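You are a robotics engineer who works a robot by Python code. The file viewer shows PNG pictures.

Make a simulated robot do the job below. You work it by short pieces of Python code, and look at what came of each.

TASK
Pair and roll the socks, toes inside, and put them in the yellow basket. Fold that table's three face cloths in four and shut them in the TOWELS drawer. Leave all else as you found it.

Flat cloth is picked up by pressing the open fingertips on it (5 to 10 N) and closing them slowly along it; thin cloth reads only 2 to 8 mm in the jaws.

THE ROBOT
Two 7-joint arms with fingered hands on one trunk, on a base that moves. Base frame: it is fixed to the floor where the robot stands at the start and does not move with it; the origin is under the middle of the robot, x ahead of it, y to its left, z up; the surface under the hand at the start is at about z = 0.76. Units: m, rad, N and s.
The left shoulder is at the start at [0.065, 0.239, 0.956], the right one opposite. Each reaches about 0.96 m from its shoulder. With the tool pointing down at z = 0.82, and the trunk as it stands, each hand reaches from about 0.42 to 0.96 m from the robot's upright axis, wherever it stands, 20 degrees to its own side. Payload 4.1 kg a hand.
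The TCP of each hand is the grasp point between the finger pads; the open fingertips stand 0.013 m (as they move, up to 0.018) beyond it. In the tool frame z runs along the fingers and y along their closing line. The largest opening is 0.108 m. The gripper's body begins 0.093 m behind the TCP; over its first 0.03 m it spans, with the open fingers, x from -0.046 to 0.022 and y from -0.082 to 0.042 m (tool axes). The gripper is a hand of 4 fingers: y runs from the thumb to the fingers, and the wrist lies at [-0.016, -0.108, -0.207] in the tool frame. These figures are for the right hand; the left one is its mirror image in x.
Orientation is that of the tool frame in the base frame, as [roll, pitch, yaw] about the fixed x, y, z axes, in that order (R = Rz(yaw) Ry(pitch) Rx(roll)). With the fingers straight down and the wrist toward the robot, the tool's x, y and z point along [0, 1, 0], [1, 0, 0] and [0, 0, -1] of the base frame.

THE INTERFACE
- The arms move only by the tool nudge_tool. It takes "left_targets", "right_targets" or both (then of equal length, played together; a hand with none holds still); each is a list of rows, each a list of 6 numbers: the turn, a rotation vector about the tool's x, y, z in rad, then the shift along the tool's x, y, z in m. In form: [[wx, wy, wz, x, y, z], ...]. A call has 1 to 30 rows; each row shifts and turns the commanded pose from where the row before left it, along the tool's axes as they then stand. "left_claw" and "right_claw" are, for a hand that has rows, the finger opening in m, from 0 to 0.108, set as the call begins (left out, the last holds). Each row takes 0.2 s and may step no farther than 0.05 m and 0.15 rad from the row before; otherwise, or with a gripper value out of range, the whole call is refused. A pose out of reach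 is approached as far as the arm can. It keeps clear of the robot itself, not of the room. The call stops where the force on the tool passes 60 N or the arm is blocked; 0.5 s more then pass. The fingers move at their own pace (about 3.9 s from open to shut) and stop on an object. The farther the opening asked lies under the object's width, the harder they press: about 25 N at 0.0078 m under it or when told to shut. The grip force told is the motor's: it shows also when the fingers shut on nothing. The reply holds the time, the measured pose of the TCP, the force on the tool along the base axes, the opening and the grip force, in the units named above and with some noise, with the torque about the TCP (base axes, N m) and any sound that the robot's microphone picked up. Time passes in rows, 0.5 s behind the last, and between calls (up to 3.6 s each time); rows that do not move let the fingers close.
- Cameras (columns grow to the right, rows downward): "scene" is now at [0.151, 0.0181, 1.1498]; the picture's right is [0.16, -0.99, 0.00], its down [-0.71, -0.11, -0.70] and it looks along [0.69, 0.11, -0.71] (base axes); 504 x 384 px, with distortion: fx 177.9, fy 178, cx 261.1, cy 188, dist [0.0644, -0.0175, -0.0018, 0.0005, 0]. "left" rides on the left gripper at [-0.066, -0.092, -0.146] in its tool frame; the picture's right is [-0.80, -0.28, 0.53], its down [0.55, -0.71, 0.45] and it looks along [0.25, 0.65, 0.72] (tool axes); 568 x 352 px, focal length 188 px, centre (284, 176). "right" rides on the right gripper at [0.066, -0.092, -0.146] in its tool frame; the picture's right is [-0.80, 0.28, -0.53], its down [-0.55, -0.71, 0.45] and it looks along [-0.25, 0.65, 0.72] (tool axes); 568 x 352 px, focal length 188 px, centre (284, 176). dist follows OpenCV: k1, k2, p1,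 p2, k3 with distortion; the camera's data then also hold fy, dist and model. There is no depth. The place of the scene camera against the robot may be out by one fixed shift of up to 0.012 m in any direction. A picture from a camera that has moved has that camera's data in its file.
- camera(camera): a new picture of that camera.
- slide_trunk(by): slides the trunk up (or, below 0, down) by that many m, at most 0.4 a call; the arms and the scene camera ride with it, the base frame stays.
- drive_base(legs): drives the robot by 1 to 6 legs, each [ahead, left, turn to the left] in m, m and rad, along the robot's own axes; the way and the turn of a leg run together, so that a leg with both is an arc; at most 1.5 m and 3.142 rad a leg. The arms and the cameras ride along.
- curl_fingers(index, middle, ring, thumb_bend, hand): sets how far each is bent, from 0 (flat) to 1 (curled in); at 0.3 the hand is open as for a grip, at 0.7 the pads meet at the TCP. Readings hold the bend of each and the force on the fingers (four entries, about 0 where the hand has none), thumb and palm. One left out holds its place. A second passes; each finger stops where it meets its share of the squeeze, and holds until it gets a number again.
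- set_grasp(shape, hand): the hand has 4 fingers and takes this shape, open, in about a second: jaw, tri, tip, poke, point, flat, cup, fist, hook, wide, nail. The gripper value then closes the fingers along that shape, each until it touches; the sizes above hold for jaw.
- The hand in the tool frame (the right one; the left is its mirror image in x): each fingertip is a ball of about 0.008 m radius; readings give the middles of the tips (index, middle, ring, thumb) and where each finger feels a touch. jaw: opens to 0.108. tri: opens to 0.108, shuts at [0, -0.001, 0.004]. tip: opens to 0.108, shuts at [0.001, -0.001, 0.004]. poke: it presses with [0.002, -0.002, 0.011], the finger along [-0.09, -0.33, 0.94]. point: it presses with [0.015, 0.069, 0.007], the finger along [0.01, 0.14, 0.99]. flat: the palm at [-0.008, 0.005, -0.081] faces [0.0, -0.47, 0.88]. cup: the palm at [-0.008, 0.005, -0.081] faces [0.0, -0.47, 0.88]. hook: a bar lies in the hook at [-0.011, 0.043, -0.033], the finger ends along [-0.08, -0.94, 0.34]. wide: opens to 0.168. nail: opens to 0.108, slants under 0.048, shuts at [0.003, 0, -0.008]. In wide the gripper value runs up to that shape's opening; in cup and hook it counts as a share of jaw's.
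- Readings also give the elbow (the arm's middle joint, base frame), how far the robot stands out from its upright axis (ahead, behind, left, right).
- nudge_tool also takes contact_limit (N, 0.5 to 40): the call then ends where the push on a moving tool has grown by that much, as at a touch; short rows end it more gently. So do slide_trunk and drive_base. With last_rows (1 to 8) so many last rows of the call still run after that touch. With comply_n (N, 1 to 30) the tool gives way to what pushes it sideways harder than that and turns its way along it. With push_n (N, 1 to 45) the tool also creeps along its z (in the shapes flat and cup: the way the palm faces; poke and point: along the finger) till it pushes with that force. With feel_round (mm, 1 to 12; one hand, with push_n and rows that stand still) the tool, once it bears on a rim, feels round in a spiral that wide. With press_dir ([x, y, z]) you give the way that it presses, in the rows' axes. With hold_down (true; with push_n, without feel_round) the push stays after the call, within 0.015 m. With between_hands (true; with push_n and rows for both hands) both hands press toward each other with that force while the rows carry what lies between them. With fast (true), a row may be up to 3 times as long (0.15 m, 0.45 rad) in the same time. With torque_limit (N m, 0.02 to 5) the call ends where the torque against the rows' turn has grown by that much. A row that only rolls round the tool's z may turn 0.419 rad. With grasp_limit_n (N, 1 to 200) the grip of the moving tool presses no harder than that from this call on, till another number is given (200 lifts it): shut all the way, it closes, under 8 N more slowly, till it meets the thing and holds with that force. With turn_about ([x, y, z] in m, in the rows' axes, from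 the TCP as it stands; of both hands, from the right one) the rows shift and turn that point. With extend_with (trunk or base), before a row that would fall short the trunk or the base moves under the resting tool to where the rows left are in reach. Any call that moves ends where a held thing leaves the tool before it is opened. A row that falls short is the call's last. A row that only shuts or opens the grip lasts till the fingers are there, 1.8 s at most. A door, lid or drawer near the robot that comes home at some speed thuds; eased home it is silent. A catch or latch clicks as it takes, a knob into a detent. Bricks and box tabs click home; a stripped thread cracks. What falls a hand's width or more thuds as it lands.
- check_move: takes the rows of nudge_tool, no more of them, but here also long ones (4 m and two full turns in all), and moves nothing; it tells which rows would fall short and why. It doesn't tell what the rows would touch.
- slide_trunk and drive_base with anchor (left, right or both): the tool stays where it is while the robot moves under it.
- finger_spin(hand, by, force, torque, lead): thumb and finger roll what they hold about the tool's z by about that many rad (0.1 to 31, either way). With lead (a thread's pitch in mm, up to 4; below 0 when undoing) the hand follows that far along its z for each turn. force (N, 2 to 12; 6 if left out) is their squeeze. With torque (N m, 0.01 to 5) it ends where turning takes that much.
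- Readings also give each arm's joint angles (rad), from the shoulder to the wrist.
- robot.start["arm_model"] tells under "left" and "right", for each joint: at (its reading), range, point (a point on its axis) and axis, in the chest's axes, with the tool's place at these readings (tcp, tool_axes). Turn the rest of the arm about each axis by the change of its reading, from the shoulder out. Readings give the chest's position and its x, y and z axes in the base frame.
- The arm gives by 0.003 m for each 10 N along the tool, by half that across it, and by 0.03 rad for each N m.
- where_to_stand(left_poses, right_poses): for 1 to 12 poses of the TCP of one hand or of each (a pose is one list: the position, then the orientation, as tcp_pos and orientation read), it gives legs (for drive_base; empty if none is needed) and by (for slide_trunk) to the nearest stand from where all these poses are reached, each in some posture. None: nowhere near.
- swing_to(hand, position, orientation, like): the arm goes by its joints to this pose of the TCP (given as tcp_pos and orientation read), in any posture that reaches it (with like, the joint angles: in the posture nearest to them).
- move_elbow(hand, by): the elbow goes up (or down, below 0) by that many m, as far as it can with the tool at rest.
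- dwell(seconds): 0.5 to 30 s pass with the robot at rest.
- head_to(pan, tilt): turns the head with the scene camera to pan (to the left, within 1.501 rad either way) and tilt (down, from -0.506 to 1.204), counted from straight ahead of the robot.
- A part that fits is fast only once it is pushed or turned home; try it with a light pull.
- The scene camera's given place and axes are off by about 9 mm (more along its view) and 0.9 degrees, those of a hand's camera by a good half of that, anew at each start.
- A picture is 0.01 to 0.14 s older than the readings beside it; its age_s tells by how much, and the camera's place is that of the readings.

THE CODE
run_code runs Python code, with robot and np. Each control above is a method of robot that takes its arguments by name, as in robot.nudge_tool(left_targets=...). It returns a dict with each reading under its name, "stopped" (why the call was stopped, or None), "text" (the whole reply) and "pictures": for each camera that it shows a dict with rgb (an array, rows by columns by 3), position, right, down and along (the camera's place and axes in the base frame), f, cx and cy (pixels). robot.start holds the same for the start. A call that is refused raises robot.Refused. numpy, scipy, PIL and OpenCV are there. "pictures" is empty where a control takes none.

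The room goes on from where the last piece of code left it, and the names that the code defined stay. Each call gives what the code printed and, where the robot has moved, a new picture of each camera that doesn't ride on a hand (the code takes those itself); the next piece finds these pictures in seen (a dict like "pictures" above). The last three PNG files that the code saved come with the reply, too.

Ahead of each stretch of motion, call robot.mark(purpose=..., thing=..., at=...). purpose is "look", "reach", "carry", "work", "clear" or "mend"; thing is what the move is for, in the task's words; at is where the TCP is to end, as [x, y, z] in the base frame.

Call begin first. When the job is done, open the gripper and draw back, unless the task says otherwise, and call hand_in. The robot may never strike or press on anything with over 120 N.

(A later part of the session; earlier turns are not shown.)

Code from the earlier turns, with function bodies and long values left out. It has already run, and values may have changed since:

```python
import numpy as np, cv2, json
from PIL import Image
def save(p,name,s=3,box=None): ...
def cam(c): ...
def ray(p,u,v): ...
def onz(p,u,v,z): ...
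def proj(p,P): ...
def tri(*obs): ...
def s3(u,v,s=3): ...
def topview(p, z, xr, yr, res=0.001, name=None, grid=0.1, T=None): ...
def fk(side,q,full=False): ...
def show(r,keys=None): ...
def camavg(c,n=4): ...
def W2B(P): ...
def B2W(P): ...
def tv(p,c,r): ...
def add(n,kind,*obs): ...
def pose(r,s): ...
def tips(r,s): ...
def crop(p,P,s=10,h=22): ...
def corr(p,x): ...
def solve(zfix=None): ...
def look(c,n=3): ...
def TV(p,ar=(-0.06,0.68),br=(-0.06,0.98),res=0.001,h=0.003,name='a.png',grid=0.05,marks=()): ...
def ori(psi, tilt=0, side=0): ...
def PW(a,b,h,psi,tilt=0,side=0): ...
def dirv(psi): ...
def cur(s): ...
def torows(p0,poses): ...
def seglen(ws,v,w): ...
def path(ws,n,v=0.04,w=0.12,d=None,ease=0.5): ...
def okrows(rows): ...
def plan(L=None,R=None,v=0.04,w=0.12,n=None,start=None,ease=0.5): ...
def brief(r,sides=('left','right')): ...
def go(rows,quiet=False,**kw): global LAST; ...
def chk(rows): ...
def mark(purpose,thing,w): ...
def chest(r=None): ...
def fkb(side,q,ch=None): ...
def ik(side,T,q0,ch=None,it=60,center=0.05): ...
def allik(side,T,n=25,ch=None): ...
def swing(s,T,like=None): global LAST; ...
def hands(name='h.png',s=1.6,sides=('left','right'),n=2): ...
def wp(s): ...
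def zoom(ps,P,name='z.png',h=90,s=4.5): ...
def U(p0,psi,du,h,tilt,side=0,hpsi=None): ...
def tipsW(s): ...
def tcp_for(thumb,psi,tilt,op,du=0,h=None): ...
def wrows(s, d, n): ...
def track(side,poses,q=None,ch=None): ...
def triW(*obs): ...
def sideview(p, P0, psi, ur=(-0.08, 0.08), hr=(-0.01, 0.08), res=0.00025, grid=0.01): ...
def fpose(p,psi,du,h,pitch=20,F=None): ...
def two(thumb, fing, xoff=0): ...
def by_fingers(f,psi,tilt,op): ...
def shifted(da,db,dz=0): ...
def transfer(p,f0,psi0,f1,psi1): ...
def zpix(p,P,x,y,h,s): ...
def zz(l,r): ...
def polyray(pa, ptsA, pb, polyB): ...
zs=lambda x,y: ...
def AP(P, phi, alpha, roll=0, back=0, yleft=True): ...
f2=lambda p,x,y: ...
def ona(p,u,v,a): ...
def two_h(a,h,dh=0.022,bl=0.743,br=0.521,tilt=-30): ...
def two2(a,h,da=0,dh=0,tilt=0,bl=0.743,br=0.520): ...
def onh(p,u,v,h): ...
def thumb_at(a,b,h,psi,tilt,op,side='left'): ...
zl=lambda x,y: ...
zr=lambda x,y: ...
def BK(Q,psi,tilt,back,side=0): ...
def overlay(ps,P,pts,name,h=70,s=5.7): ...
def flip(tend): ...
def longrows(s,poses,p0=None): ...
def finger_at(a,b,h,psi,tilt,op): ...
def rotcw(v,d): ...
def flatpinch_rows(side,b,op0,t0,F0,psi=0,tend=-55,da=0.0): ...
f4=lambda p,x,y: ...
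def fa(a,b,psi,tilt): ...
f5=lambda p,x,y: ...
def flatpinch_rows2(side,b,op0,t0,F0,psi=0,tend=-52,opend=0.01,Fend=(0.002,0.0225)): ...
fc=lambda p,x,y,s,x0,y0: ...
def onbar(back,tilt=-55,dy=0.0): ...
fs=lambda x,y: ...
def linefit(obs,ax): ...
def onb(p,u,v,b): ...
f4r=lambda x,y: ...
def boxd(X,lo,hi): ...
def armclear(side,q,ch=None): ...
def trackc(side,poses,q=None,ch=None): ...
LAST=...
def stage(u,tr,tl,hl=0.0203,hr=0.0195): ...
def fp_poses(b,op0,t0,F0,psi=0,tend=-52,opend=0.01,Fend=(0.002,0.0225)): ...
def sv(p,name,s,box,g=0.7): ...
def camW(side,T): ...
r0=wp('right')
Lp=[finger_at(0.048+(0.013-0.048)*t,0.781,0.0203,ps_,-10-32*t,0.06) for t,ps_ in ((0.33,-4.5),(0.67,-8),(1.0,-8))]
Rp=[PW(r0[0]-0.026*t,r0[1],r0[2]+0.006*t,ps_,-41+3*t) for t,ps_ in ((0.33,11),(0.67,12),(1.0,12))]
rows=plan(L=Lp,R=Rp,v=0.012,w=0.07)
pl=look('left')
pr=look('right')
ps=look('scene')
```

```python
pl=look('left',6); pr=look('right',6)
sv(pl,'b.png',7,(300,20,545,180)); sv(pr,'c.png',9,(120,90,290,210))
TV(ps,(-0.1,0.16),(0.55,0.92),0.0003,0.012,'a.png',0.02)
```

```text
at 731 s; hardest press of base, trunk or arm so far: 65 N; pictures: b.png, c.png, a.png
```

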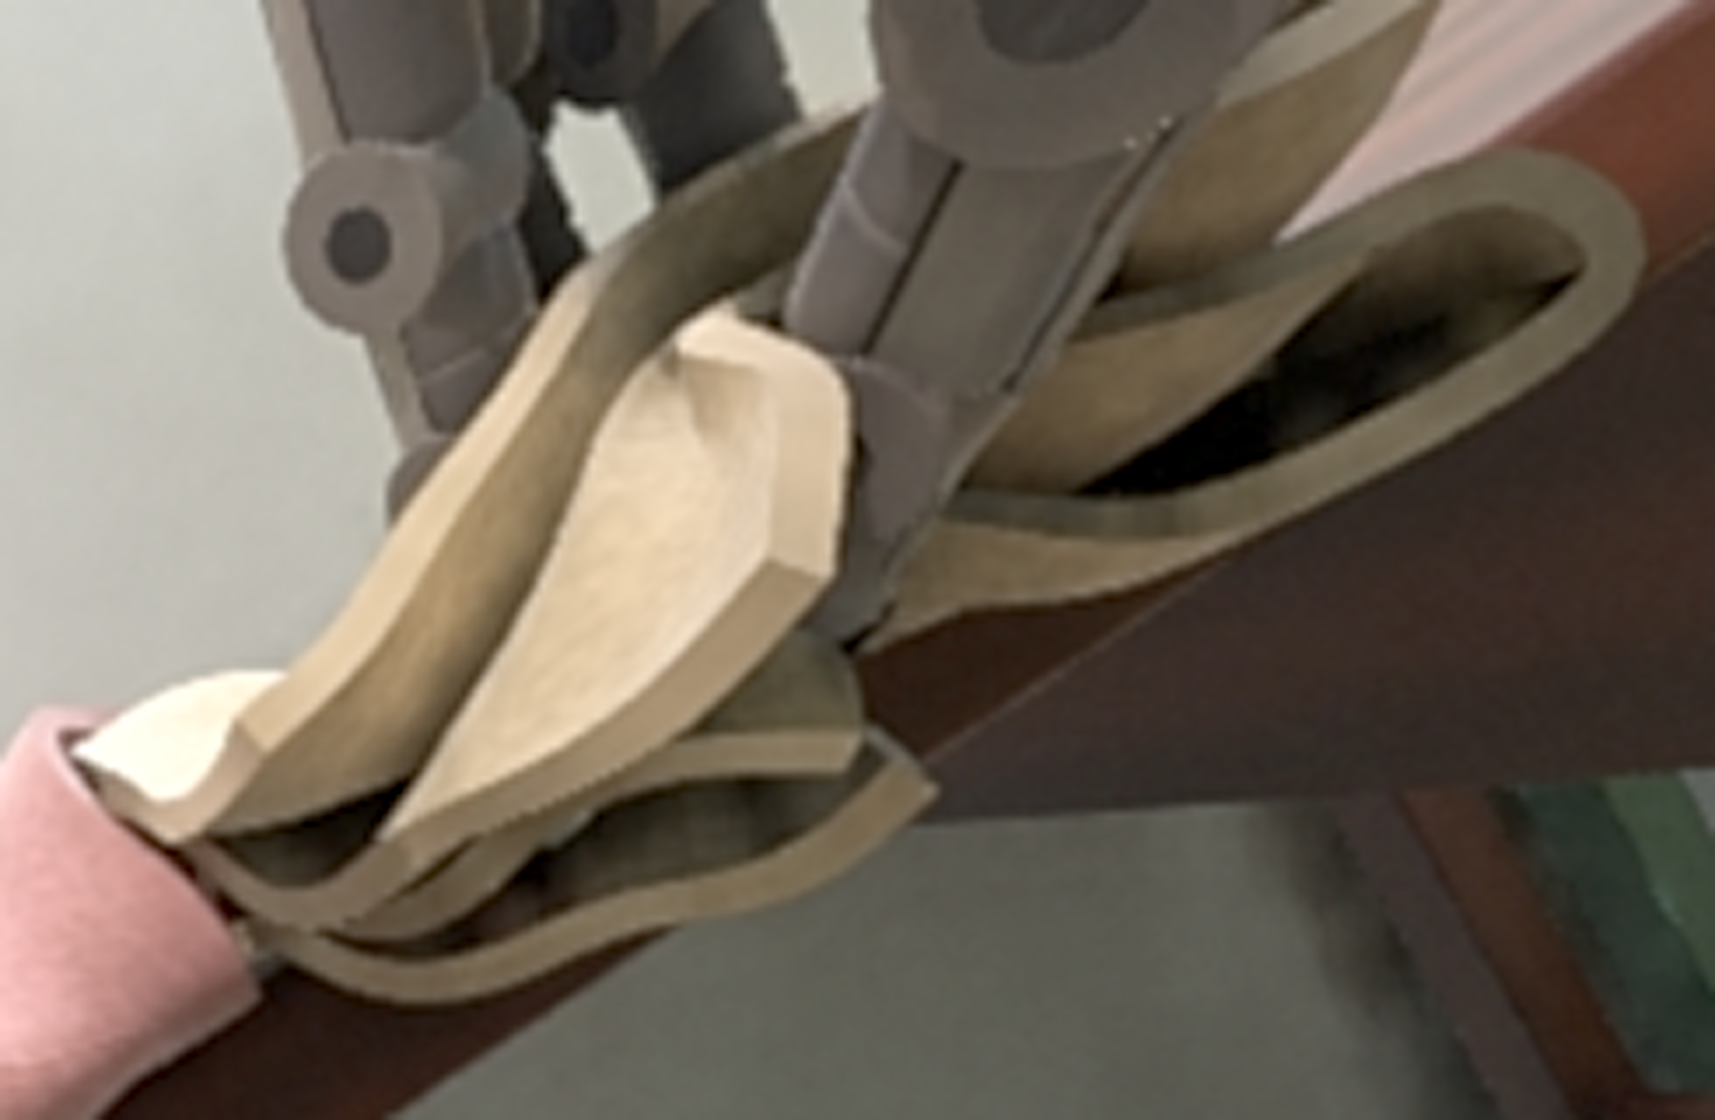

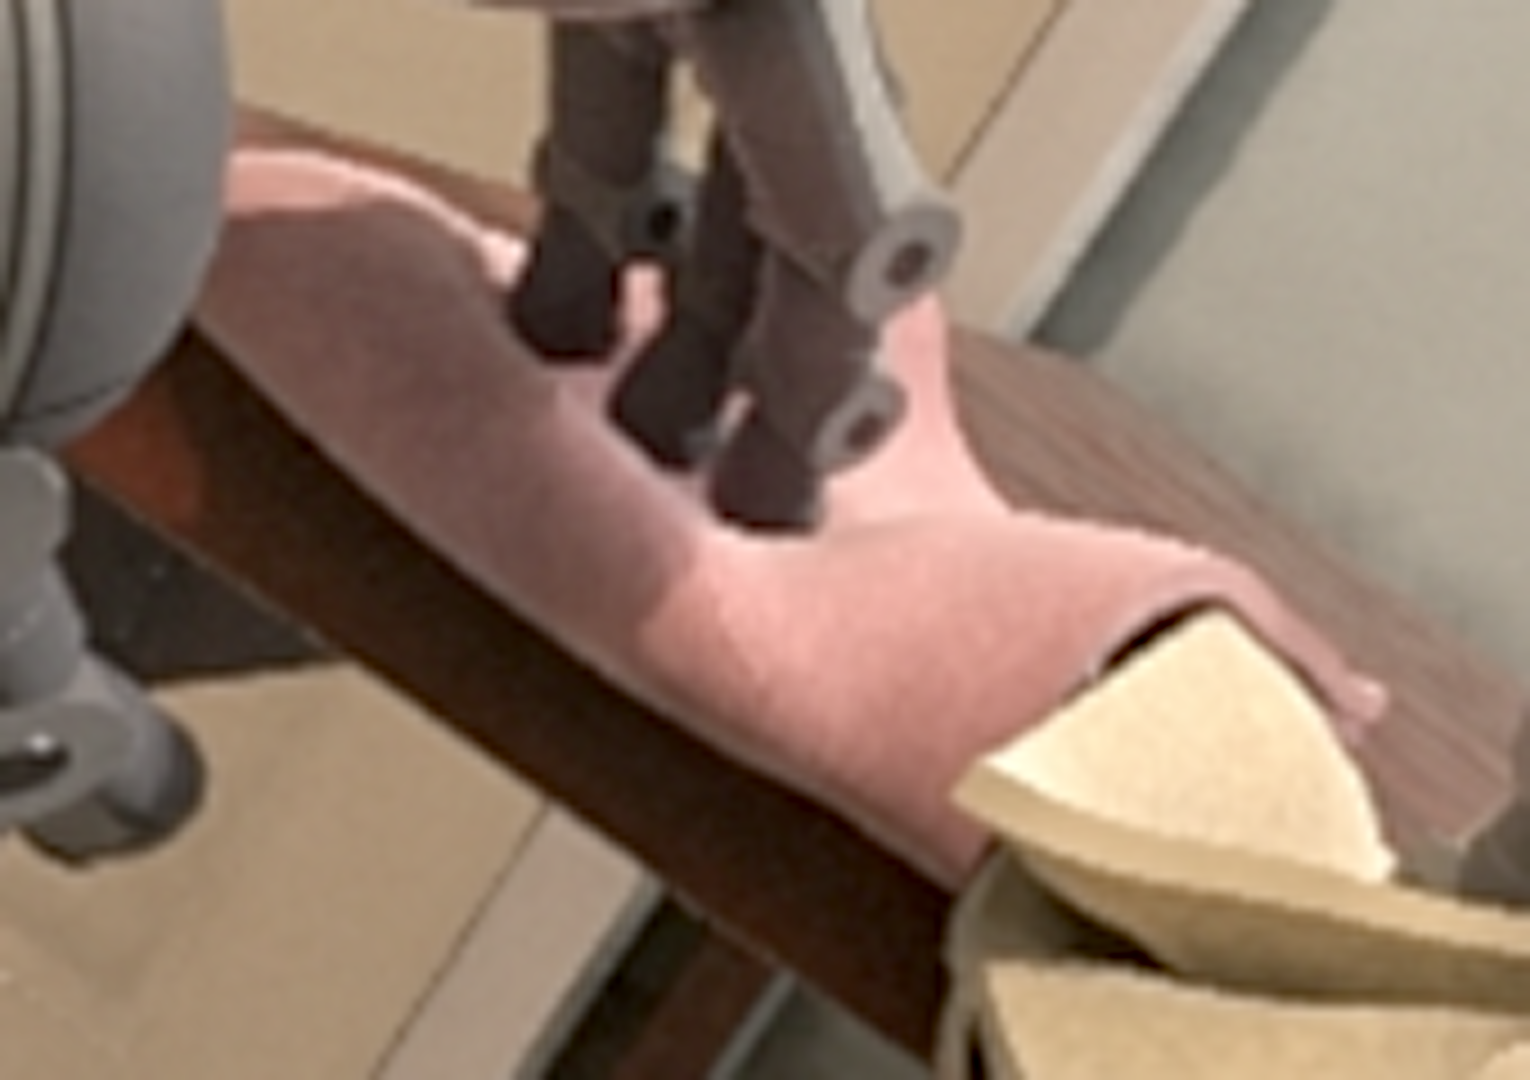

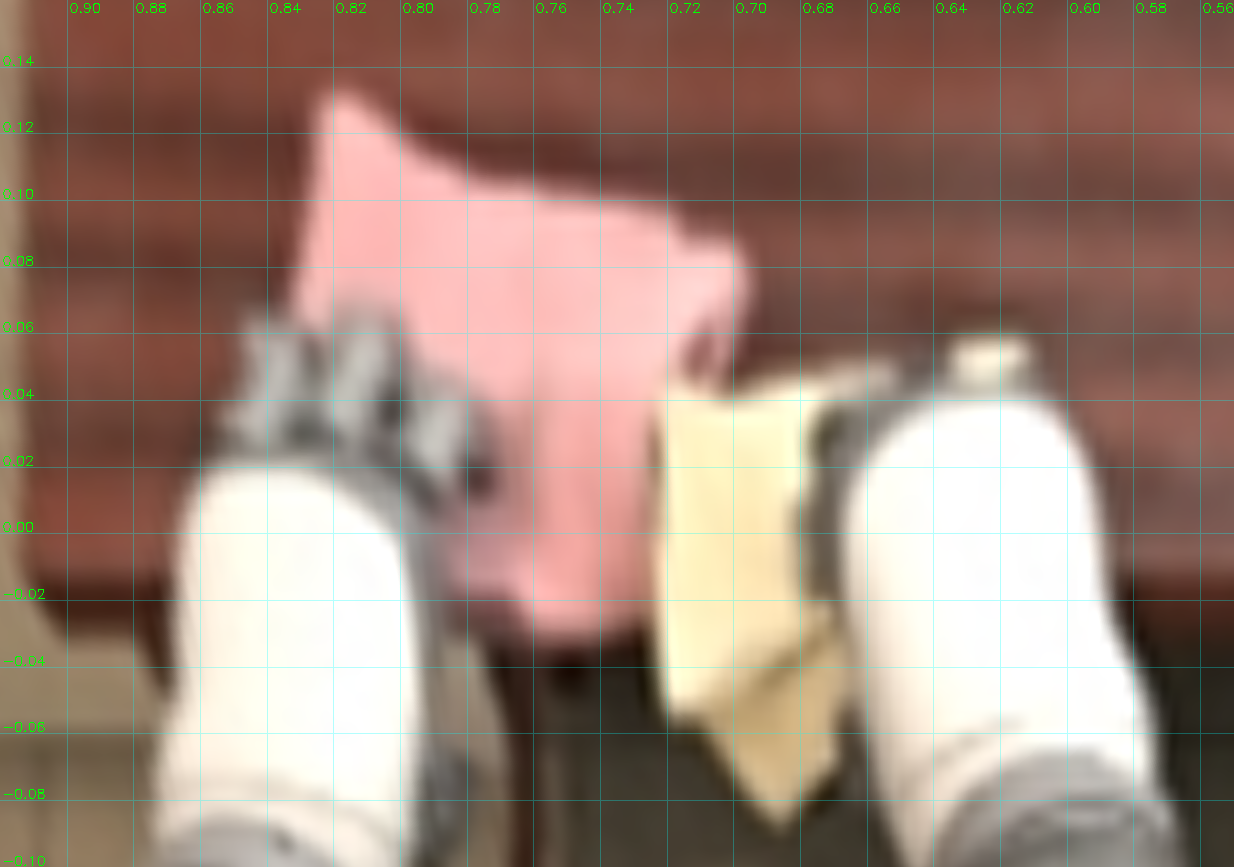

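```python
mark('reach','pink face cloth',(-0.006,0.783,0.013))
rows={'left_targets':flatpinch_rows2('left',0.781,0.06,-42,(0.013,0.0228),psi=-8,tend=-52,Fend=(0.001,0.0235))}
go(rows,left_claw=0.0)
print(tipsW('left').round(4),LAST['left_fingertips'],LAST['left_bend'])
pl=look('left',5); pr=look('right',5); save(pl,'b.png',2.5); save(pr,'c.png',2.5)
```

```text
t 733.8 stopped: None
  left W [-0.0098  0.783   0.0159] psi -8.2 tilt -52.1 side 0.2 F [3.2, -2.5, 8.6] open 0.002 grip 24.9 ff [0.0, 0.0, 0.1, 0.0, 0.0, 0.1] q [0.13, 0.5, -0.74, 1.78, -1.16, -0.65, 1.62]
  extra {'left_mean force': [2.67, -3.19, 6.68], 'right_mean force': [-0.52, -0.28, -3.37], "left joints allow a turn about the tool's z of": [2.618, -0.873], 'hardest press of base, trunk or arm so far': '65 N', 'stops so far': 2}
[[-0.0027  0.768   0.0195]
 [ 0.0023  0.7904  0.0218]
 [-0.0015  0.809   0.0207]
 [-0.0144  0.783   0.0051]] [[-0.0138, 0.0085, 0.005], [0.009, 0.0113, 0.005], [0.0269, 0.0065, 0.0006], [-0.0007, -0.0113, 0.003]] [0.67, 0.67, 0.7, 0.67]
at 734 s; hardest press of base, trunk or arm so far: 65 N; pictures: scene, b.png, c.png
```

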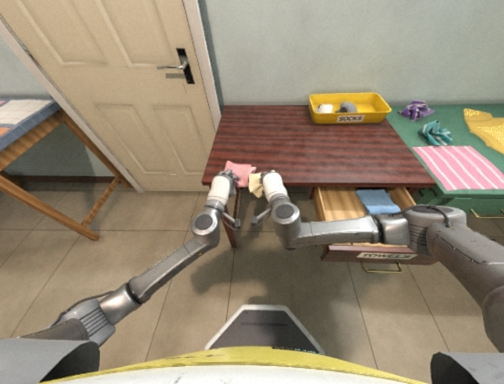

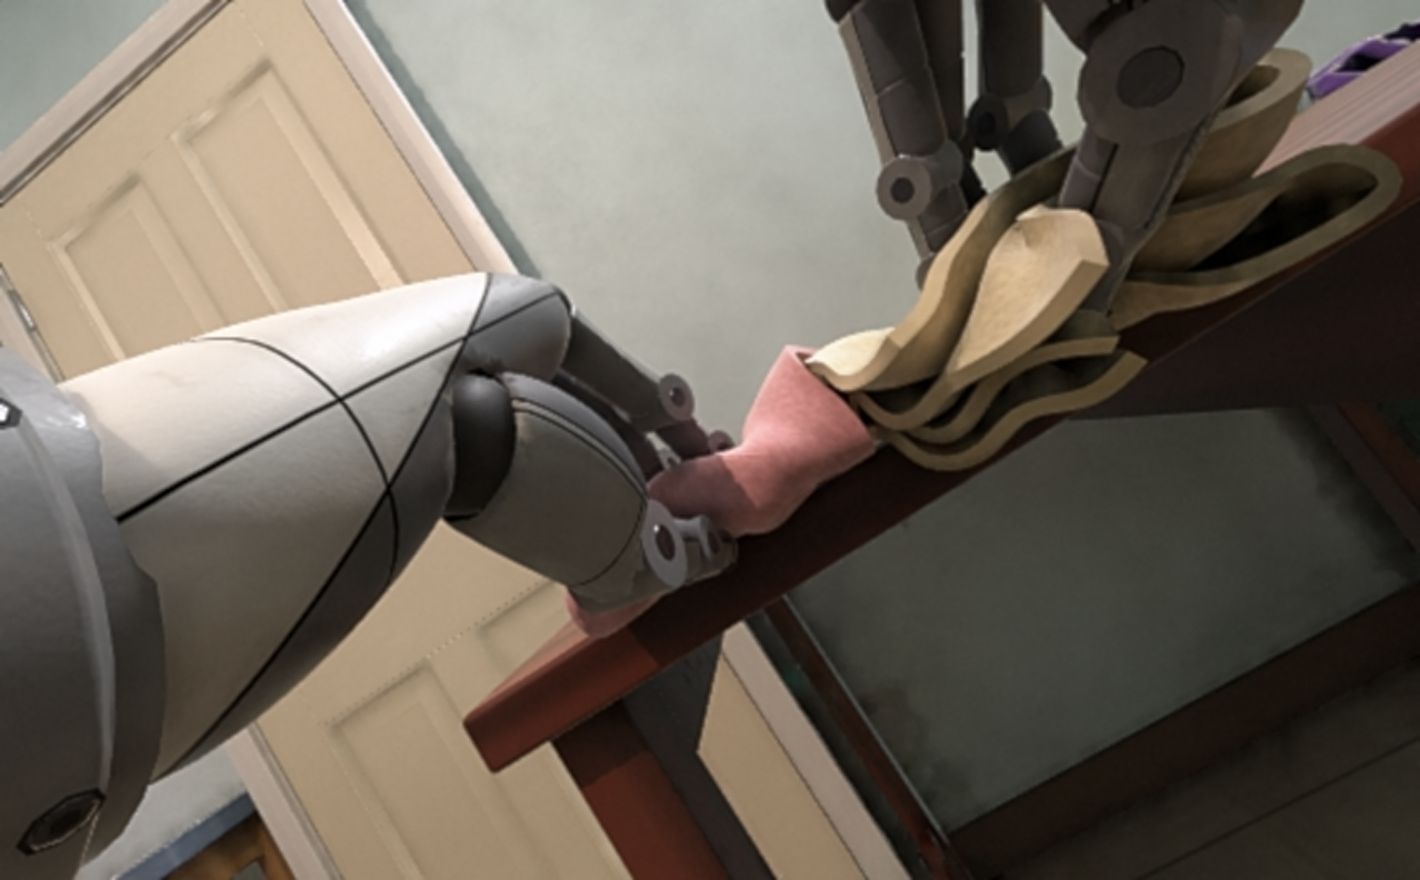

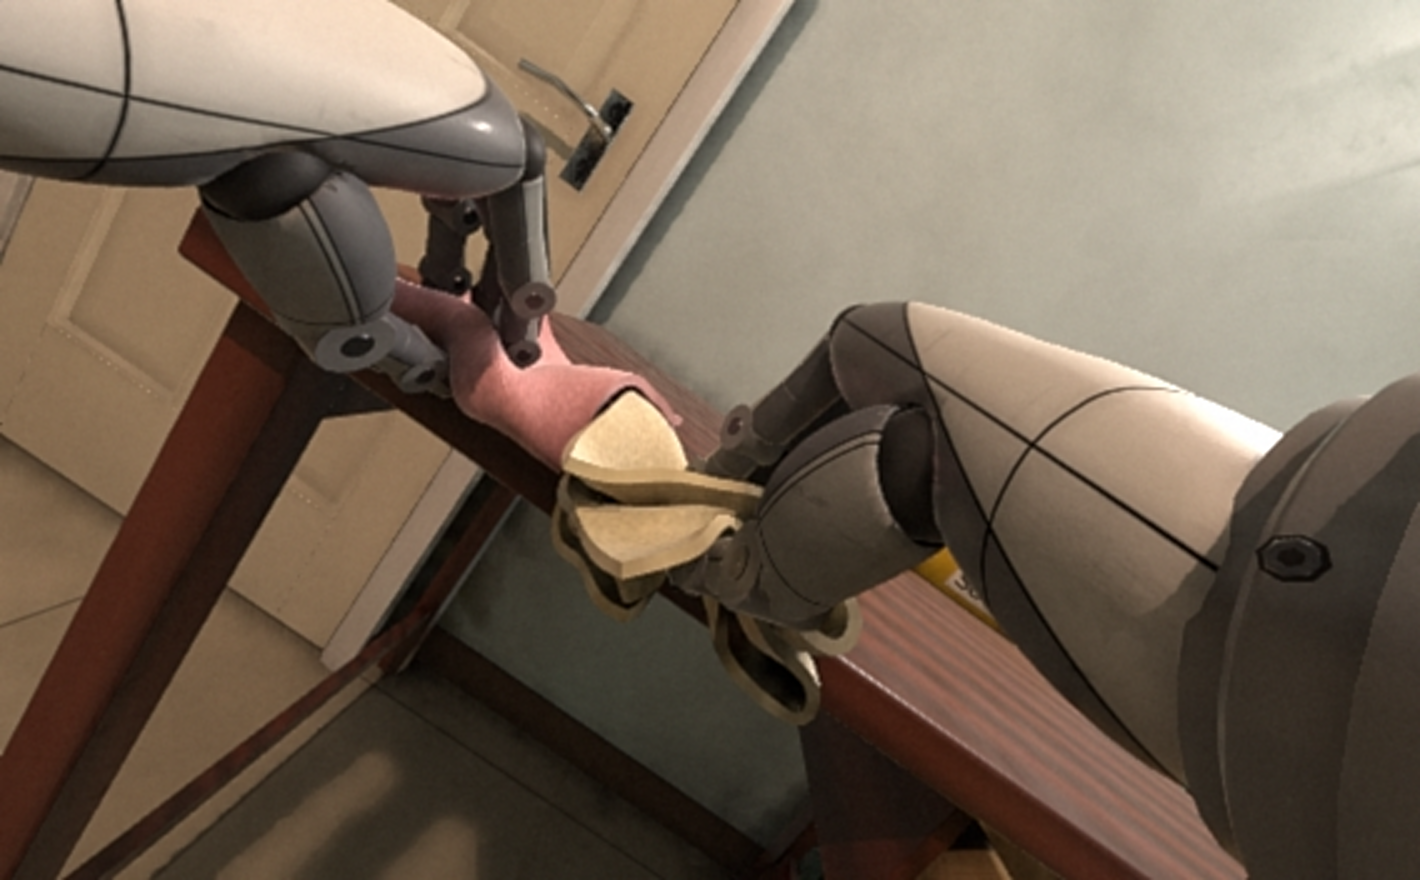

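```python
brief(LAST)
Lp=[PW(-0.008,0.783,0.04,-7,-48),PW(0.008,0.783,0.075,-5,-38)]
Rp=[PW(-0.036,0.656,0.062,10,-35),PW(-0.018,0.654,0.115,7,-28)]
for l,r in zip(Lp,Rp): print(np.linalg.norm(camW('left',l)-camW('right',r)).round(3))
rows=plan(L=Lp,R=Rp,v=0.014,w=0.07); chk(rows)
trackc('left',Lp); trackc('right',Rp)
```

```text
t 733.8 stopped: None
  left W [-0.0098  0.783   0.0159] psi -8.2 tilt -52.1 side 0.2 F [3.2, -2.5, 8.6] open 0.002 grip 24.9 ff [0.0, 0.0, 0.1, 0.0, 0.0, 0.1] q [0.13, 0.5, -0.74, 1.78, -1.16, -0.65, 1.62]
  right W [-0.0358  0.6573  0.0227] psi 11.9 tilt -38.2 side 0.1 F [-0.5, -0.2, -3.4] open 0.0 grip 24.8 ff [0.0, 0.0, 0.0, 0.0, 0.0, 0.0] q [0.76, 0.58, -1.51, 1.93, -0.58, -1.33, 1.73]
  extra {'left_mean force': [2.67, -3.19, 6.68], 'right_mean force': [-0.52, -0.28, -3.37], "left joints allow a turn about the tool's z of": [2.618, -0.873], 'hardest press of base, trunk or arm so far': '65 N', 'stops so far': 2}
0.077
0.075
7 rows: every row is in reach
left fingertips at the last pose, as now bent (base frame): [[0.744, 0.874, 0.852], [0.753, 0.897, 0.854], [0.752, 0.916, 0.854], [0.733, 0.892, 0.843]]
right fingertips at the last pose, as now bent (base frame): [[0.701, 0.779, 0.892], [0.702, 0.757, 0.892], [0.692, 0.741, 0.894], [0.682, 0.769, 0.884]]
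   [-0.008  0.783  0.04 ] [ 0.14  0.46 -0.72  1.89 -0.89 -0.72  1.33] err 0.000 {'drawer': 0.286, 'handle': 0.43, 'table': 0.175, 'green': 0.729} [-0.11 -0.23 -0.97] [-0.47  1.04  0.03]
   [0.008 0.783 0.075] [ 0.28  0.47 -0.73  2.03 -0.49 -1.03  1.04] err 0.000 {'drawer': 0.307, 'handle': 0.449, 'table': 0.185, 'green': 0.727} [-0.27 -0.49 -0.83] [-0.42  1.04  0.05]
   [-0.036  0.656  0.062] [ 0.5   0.42 -1.11  2.   -0.53 -1.28  1.25] err 0.000 {'drawer': 0.052, 'handle': 0.112, 'table': 0.219, 'green': 0.369} [-0.34  0.26 -0.9 ] [-0.35  0.3   0.07]
   [-0.018  0.654  0.115] [ 0.52  0.24 -0.88  2.05 -0.35 -1.47  0.94] err 0.000 {'drawer': 0.063, 'handle': 0.108, 'table': 0.242, 'green': 0.407} [-0.41  0.54 -0.73] [-0.34  0.37  0.06]
at 734 s; hardest press of base, trunk or arm so far: 65 N; pictures: scene
```

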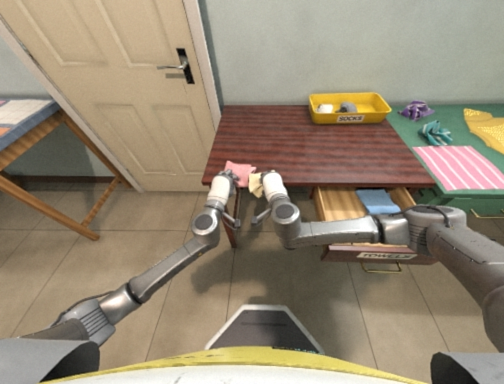

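```python
mark('carry','pink and yellow face cloths',(0.008,0.783,0.075))
go(rows)
pl=look('left',5); pr=look('right',5); save(pl,'b.png',2.5); save(pr,'c.png',2.5); ps=look('scene'); sv(ps,'a.png',10,(200,120,320,220),1)
```

```text
t 736.1 stopped: None
  left W [0.0086 0.7828 0.0721] psi -5.2 tilt -37.6 side 0.0 F [1.9, -2.6, 0.7] open 0.0 grip 24.5 ff [0.0, 0.0, 0.1, 0.0, 0.0, 0.1] q [0.33, 0.55, -0.81, 2.04, -0.49, -1.07, 1.14]
  right W [-0.0182  0.6533  0.1146] psi 7.1 tilt -27.8 side 0.1 F [0.4, -1.9, -1.2] open 0.0 grip 25.5 ff [0.1, 0.0, 0.0, 0.0, 0.0, 0.1] q [0.93, 0.58, -1.34, 2.13, -0.13, -1.57, 1.54]
  extra {"left joints allow a turn about the tool's z of": [2.269, -0.698], "right joints allow a turn about the tool's z of": [0.873, -3.665], 'hardest press of base, trunk or arm so far': '65 N', 'stops so far': 2}
at 736 s; hardest press of base, trunk or arm so far: 65 N; pictures: scene, b.png, c.png, a.png
```

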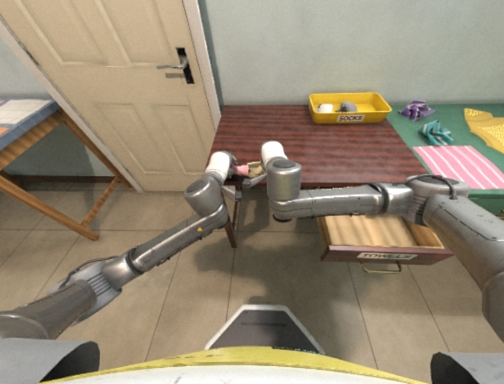

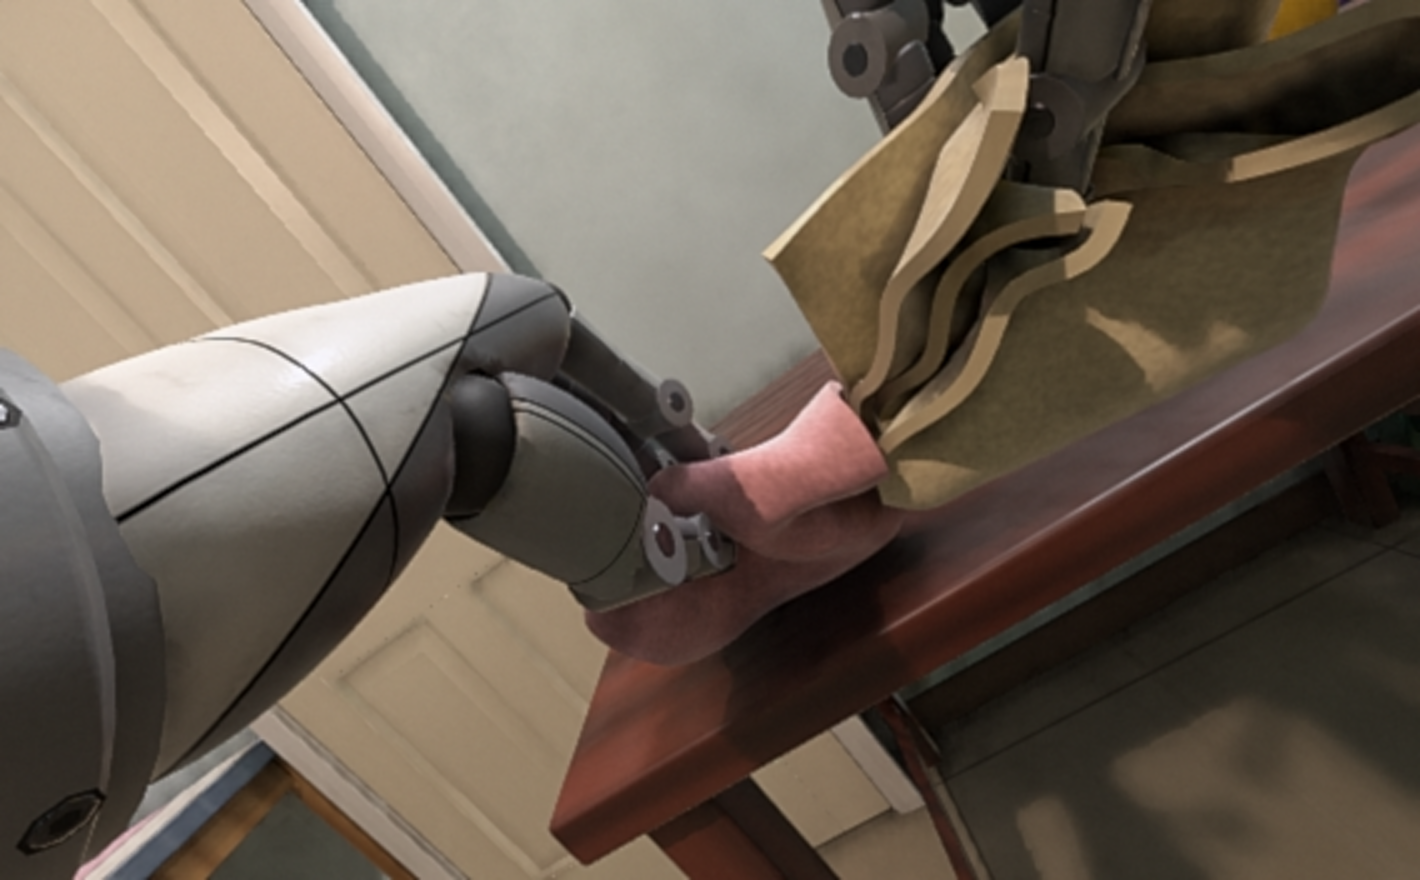

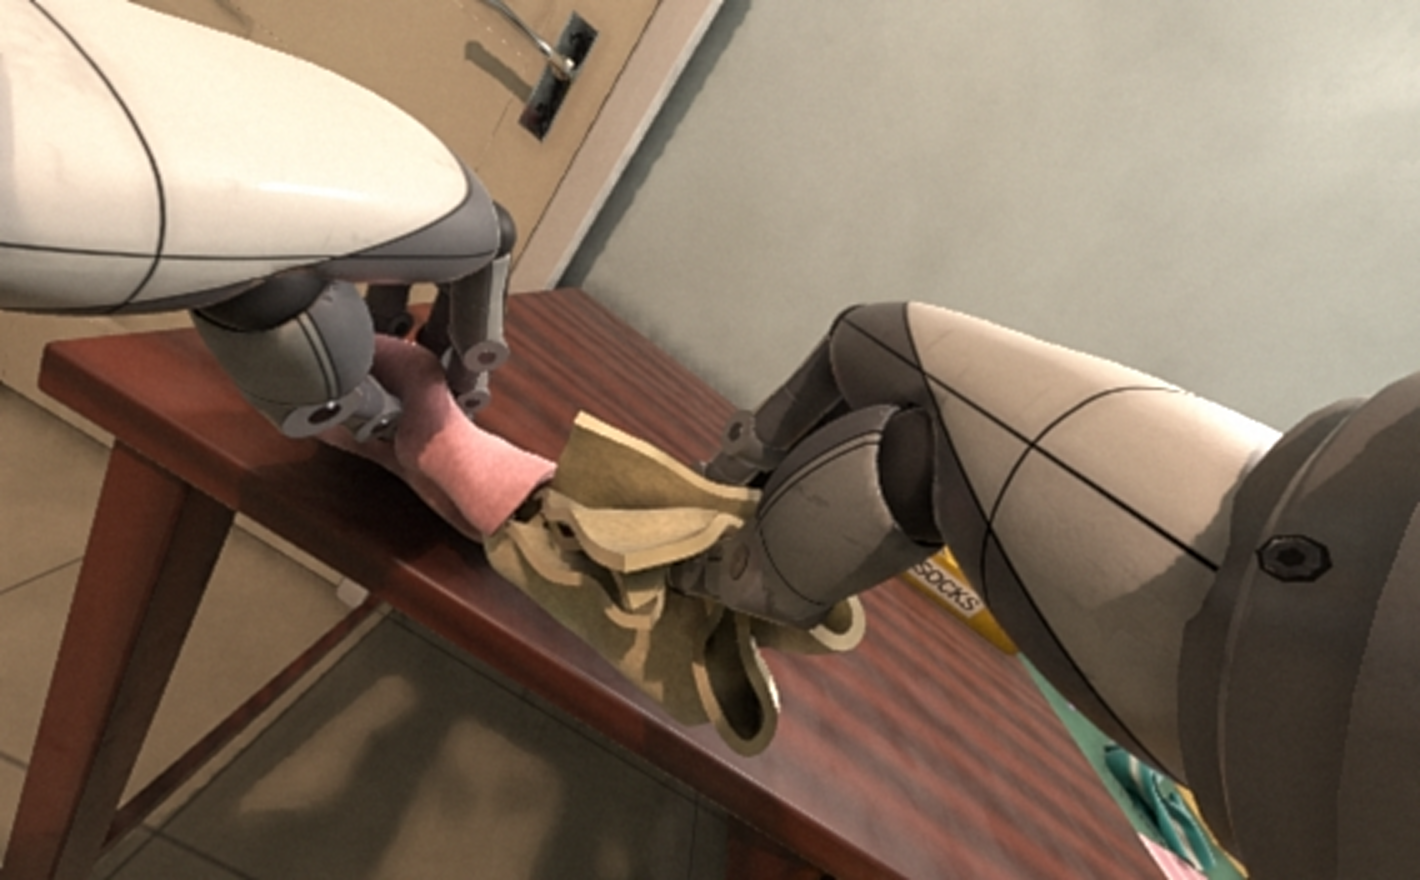

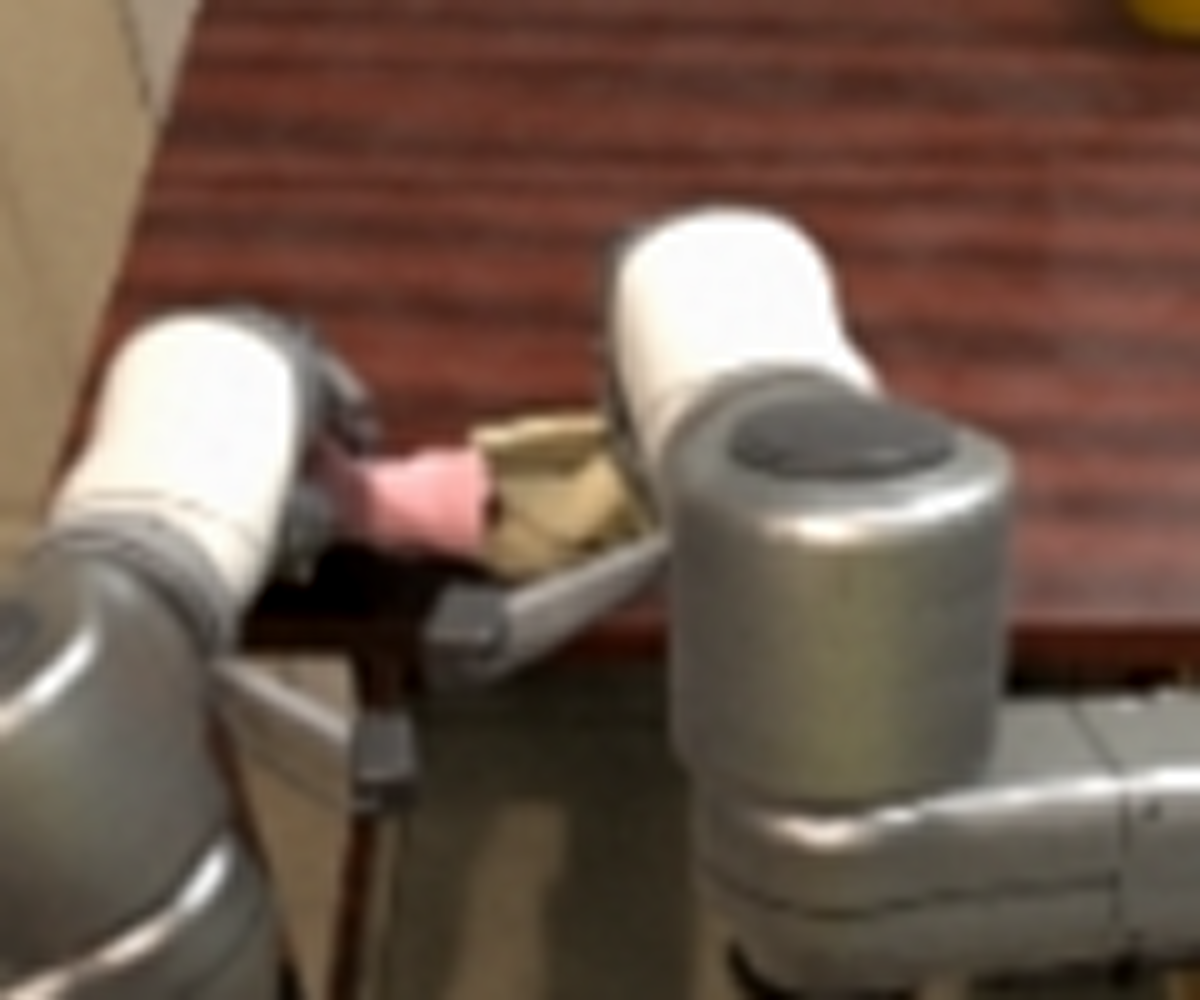

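```python
print([ (j['range']) for j in robot.start['arm_model']['right']['joints']] if 'joints' in robot.start['arm_model']['right'] else robot.start['arm_model']['right'].keys())
Lp=[PW(0.025,0.783,0.115,-4,-30),PW(0.035,0.783,0.15,-3,-25)]
Rp=[PW(0.005,0.653,0.16,5,-25),PW(0.022,0.652,0.195,4,-25)]
for l,r in zip(Lp,Rp): print(np.linalg.norm(camW('left',l)-camW('right',r)).round(3))
rows=plan(L=Lp,R=Rp,v=0.016,w=0.07); chk(rows)
ql=trackc('left',Lp); qr=trackc('right',Rp)
c,A=chest(); print('chest',B2W(c).round(3))
ch2=shifted(-0.063,-0.40)
LL=[PW(-0.03,0.37,0.13,-3,-22),PW(-0.035,0.352,0.03,-2,-15),PW(-0.06,0.352,-0.04,-1,-8),PW(-0.112,0.352,-0.098,0,0)]
RR=[PW(-0.045,0.24,0.175,4,-22),PW(-0.06,0.22,0.07,3,-12),PW(-0.10,0.219,-0.02,2,-3),PW(-0.172,0.217,-0.098,0,5)]
for l,r in zip(LL,RR): print(np.linalg.norm(camW('left',l)-camW('right',r)).round(3))
trackc('left',LL,ql,ch2); trackc('right',RR,qr,ch2)
```

```text
dict_keys(['at', 'range', 'point', 'axis', 'slides', 'tcp', 'tool_axes'])
0.063
0.05
6 rows: every row is in reach
left fingertips at the last pose, as now bent (base frame): [[0.77, 0.871, 0.928], [0.779, 0.894, 0.928], [0.772, 0.914, 0.931], [0.756, 0.89, 0.922]]
right fingertips at the last pose, as now bent (base frame): [[0.74, 0.771, 0.972], [0.741, 0.75, 0.973], [0.729, 0.734, 0.974], [0.72, 0.762, 0.964]]
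   [0.025 0.783 0.115] [ 0.46  0.5  -0.73  2.1  -0.22 -1.29  0.96] err 0.000 {'drawer': 0.338, 'handle': 0.481, 'table': 0.213, 'green': 0.733} [-0.36 -0.55 -0.76] [-0.35  1.05  0.08]
   [0.035 0.783 0.15 ] [ 0.58  0.51 -0.69  2.12 -0.05 -1.46  0.94] err 0.000 {'drawer': 0.367, 'handle': 0.512, 'table': 0.229, 'green': 0.742} [-0.41 -0.57 -0.71] [-0.31  1.04  0.11]
   [0.005 0.653 0.16 ] [ 0.96  0.54 -1.18  2.1   0.02 -1.63  1.42] err 0.000 {'drawer': 0.179, 'handle': 0.248, 'table': 0.225, 'green': 0.337} [-0.48  0.11 -0.87] [-0.22  0.3   0.21]
   [0.022 0.652 0.195] [ 1.07  0.57 -1.18  2.1   0.13 -1.64  1.46] err 0.000 {'drawer': 0.219, 'handle': 0.291, 'table': 0.244, 'green': 0.351} [-0.47  0.08 -0.88] [-0.2   0.3   0.25]
chest [-0.618  0.657  0.376]
0.05
0.052
0.042
0.048
   [-0.03  0.37  0.13] [ 0.6   0.51 -0.74  2.09 -0.02 -1.48  0.98] err 0.000 {'drawer': 0.148, 'handle': 0.268, 'table': 0.266, 'green': 0.382} [-0.46 -0.54 -0.71] [-0.37  0.64  0.11]
   [-0.035  0.352  0.03 ] [ 0.54  0.46 -0.83  1.92 -0.05 -1.38  1.04] err 0.000 {'drawer': 0.11, 'handle': 0.197, 'table': 0.198, 'green': 0.32} [-0.55 -0.49 -0.68] [-0.39  0.62  0.09]
   [-0.06   0.352 -0.04 ] [ 0.49  0.45 -0.89  1.85 -0.02 -1.36  1.08] err 0.000 {'drawer': 0.081, 'handle': 0.148, 'table': 0.173, 'green': 0.302} [-0.63 -0.46 -0.62] [-0.41  0.62  0.08]
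   [-0.112  0.352 -0.098] [ 0.42  0.46 -0.95  1.85  0.03 -1.39  1.13] err 0.000 {'drawer': 0.054, 'handle': 0.114, 'table': 0.187, 'green': 0.304} [-0.72 -0.43 -0.54] [-0.43  0.63  0.06]
   [-0.045  0.24   0.175] [ 1.1   0.63 -1.25  2.11  0.2  -1.6   1.53] err 0.000 {'drawer': 0.242, 'handle': 0.309, 'table': 0.291, 'green': 0.26} [-0.52  0.   -0.86] [-0.26 -0.12  0.26]
   [-0.06  0.22  0.07] [ 0.98  0.64 -1.3   2.04  0.23 -1.5   1.54] err 0.000 {'drawer': 0.172, 'handle': 0.239, 'table': 0.244, 'green': 0.23} [-0.66 -0.   -0.75] [-0.28 -0.13  0.22]
   [-0.1    0.219 -0.02 ] [ 0.85  0.58 -1.33  1.97  0.24 -1.48  1.53] err 0.000 {'drawer': 0.114, 'handle': 0.178, 'table': 0.213, 'green': 0.215} [-0.77  0.01 -0.64] [-0.31 -0.13  0.17]
   [-0.172  0.217 -0.098] [ 0.67  0.53 -1.34  1.96  0.2  -1.51  1.54] err 0.000 {'drawer': 0.066, 'handle': 0.127, 'table': 0.235, 'green': 0.237} [-0.85  0.03 -0.53] [-0.36 -0.12  0.12]
at 736 s; hardest press of base, trunk or arm so far: 65 N; pictures: scene
```

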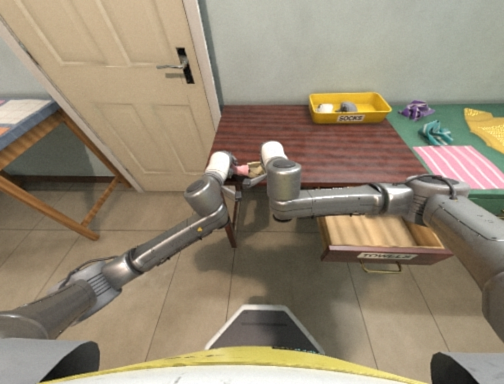

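```python
Lp=[PW(0.025,0.783,0.115,-4,-32),PW(0.035,0.783,0.148,-4,-28)]
Rp=[PW(0.005,0.653,0.16,5,-25),PW(0.022,0.652,0.193,4,-24)]
rows=plan(L=Lp,R=Rp,v=0.016,w=0.07)
mark('carry','pink and yellow face cloths',(0.035,0.783,0.148))
go(rows)
pl=look('left',5); pr=look('right',5); save(pl,'b.png',2.5); save(pr,'c.png',2.5); ps=look('scene'); save(ps,'a.png',3)
```

```text
t 738.8 stopped: None
  left W [0.0345 0.7831 0.1478] psi -4.1 tilt -28.1 side -0.3 F [0.2, -3.6, 0.5] open 0.0 grip 25.3 ff [0.1, 0.0, 0.0, 0.1, 0.1, 0.2] q [0.56, 0.55, -0.74, 2.14, -0.1, -1.39, 0.99]
  right W [0.0227 0.6522 0.1925] psi 4.3 tilt -23.8 side 0.2 F [-0.8, -0.1, -2.3] open 0.0 grip 24.8 ff [0.0, 0.0, 0.1, 0.0, 0.1, 0.0] q [1.07, 0.58, -1.18, 2.1, 0.15, -1.64, 1.46]
  extra {"left joints allow a turn about the tool's z of": [4.014, -0.349], "right joints allow a turn about the tool's z of": [0.524, -4.712], 'hardest press of base, trunk or arm so far': '65 N', 'stops so far': 2}
at 739 s; hardest press of base, trunk or arm so far: 65 N; pictures: scene, b.png, c.png, a.png
```

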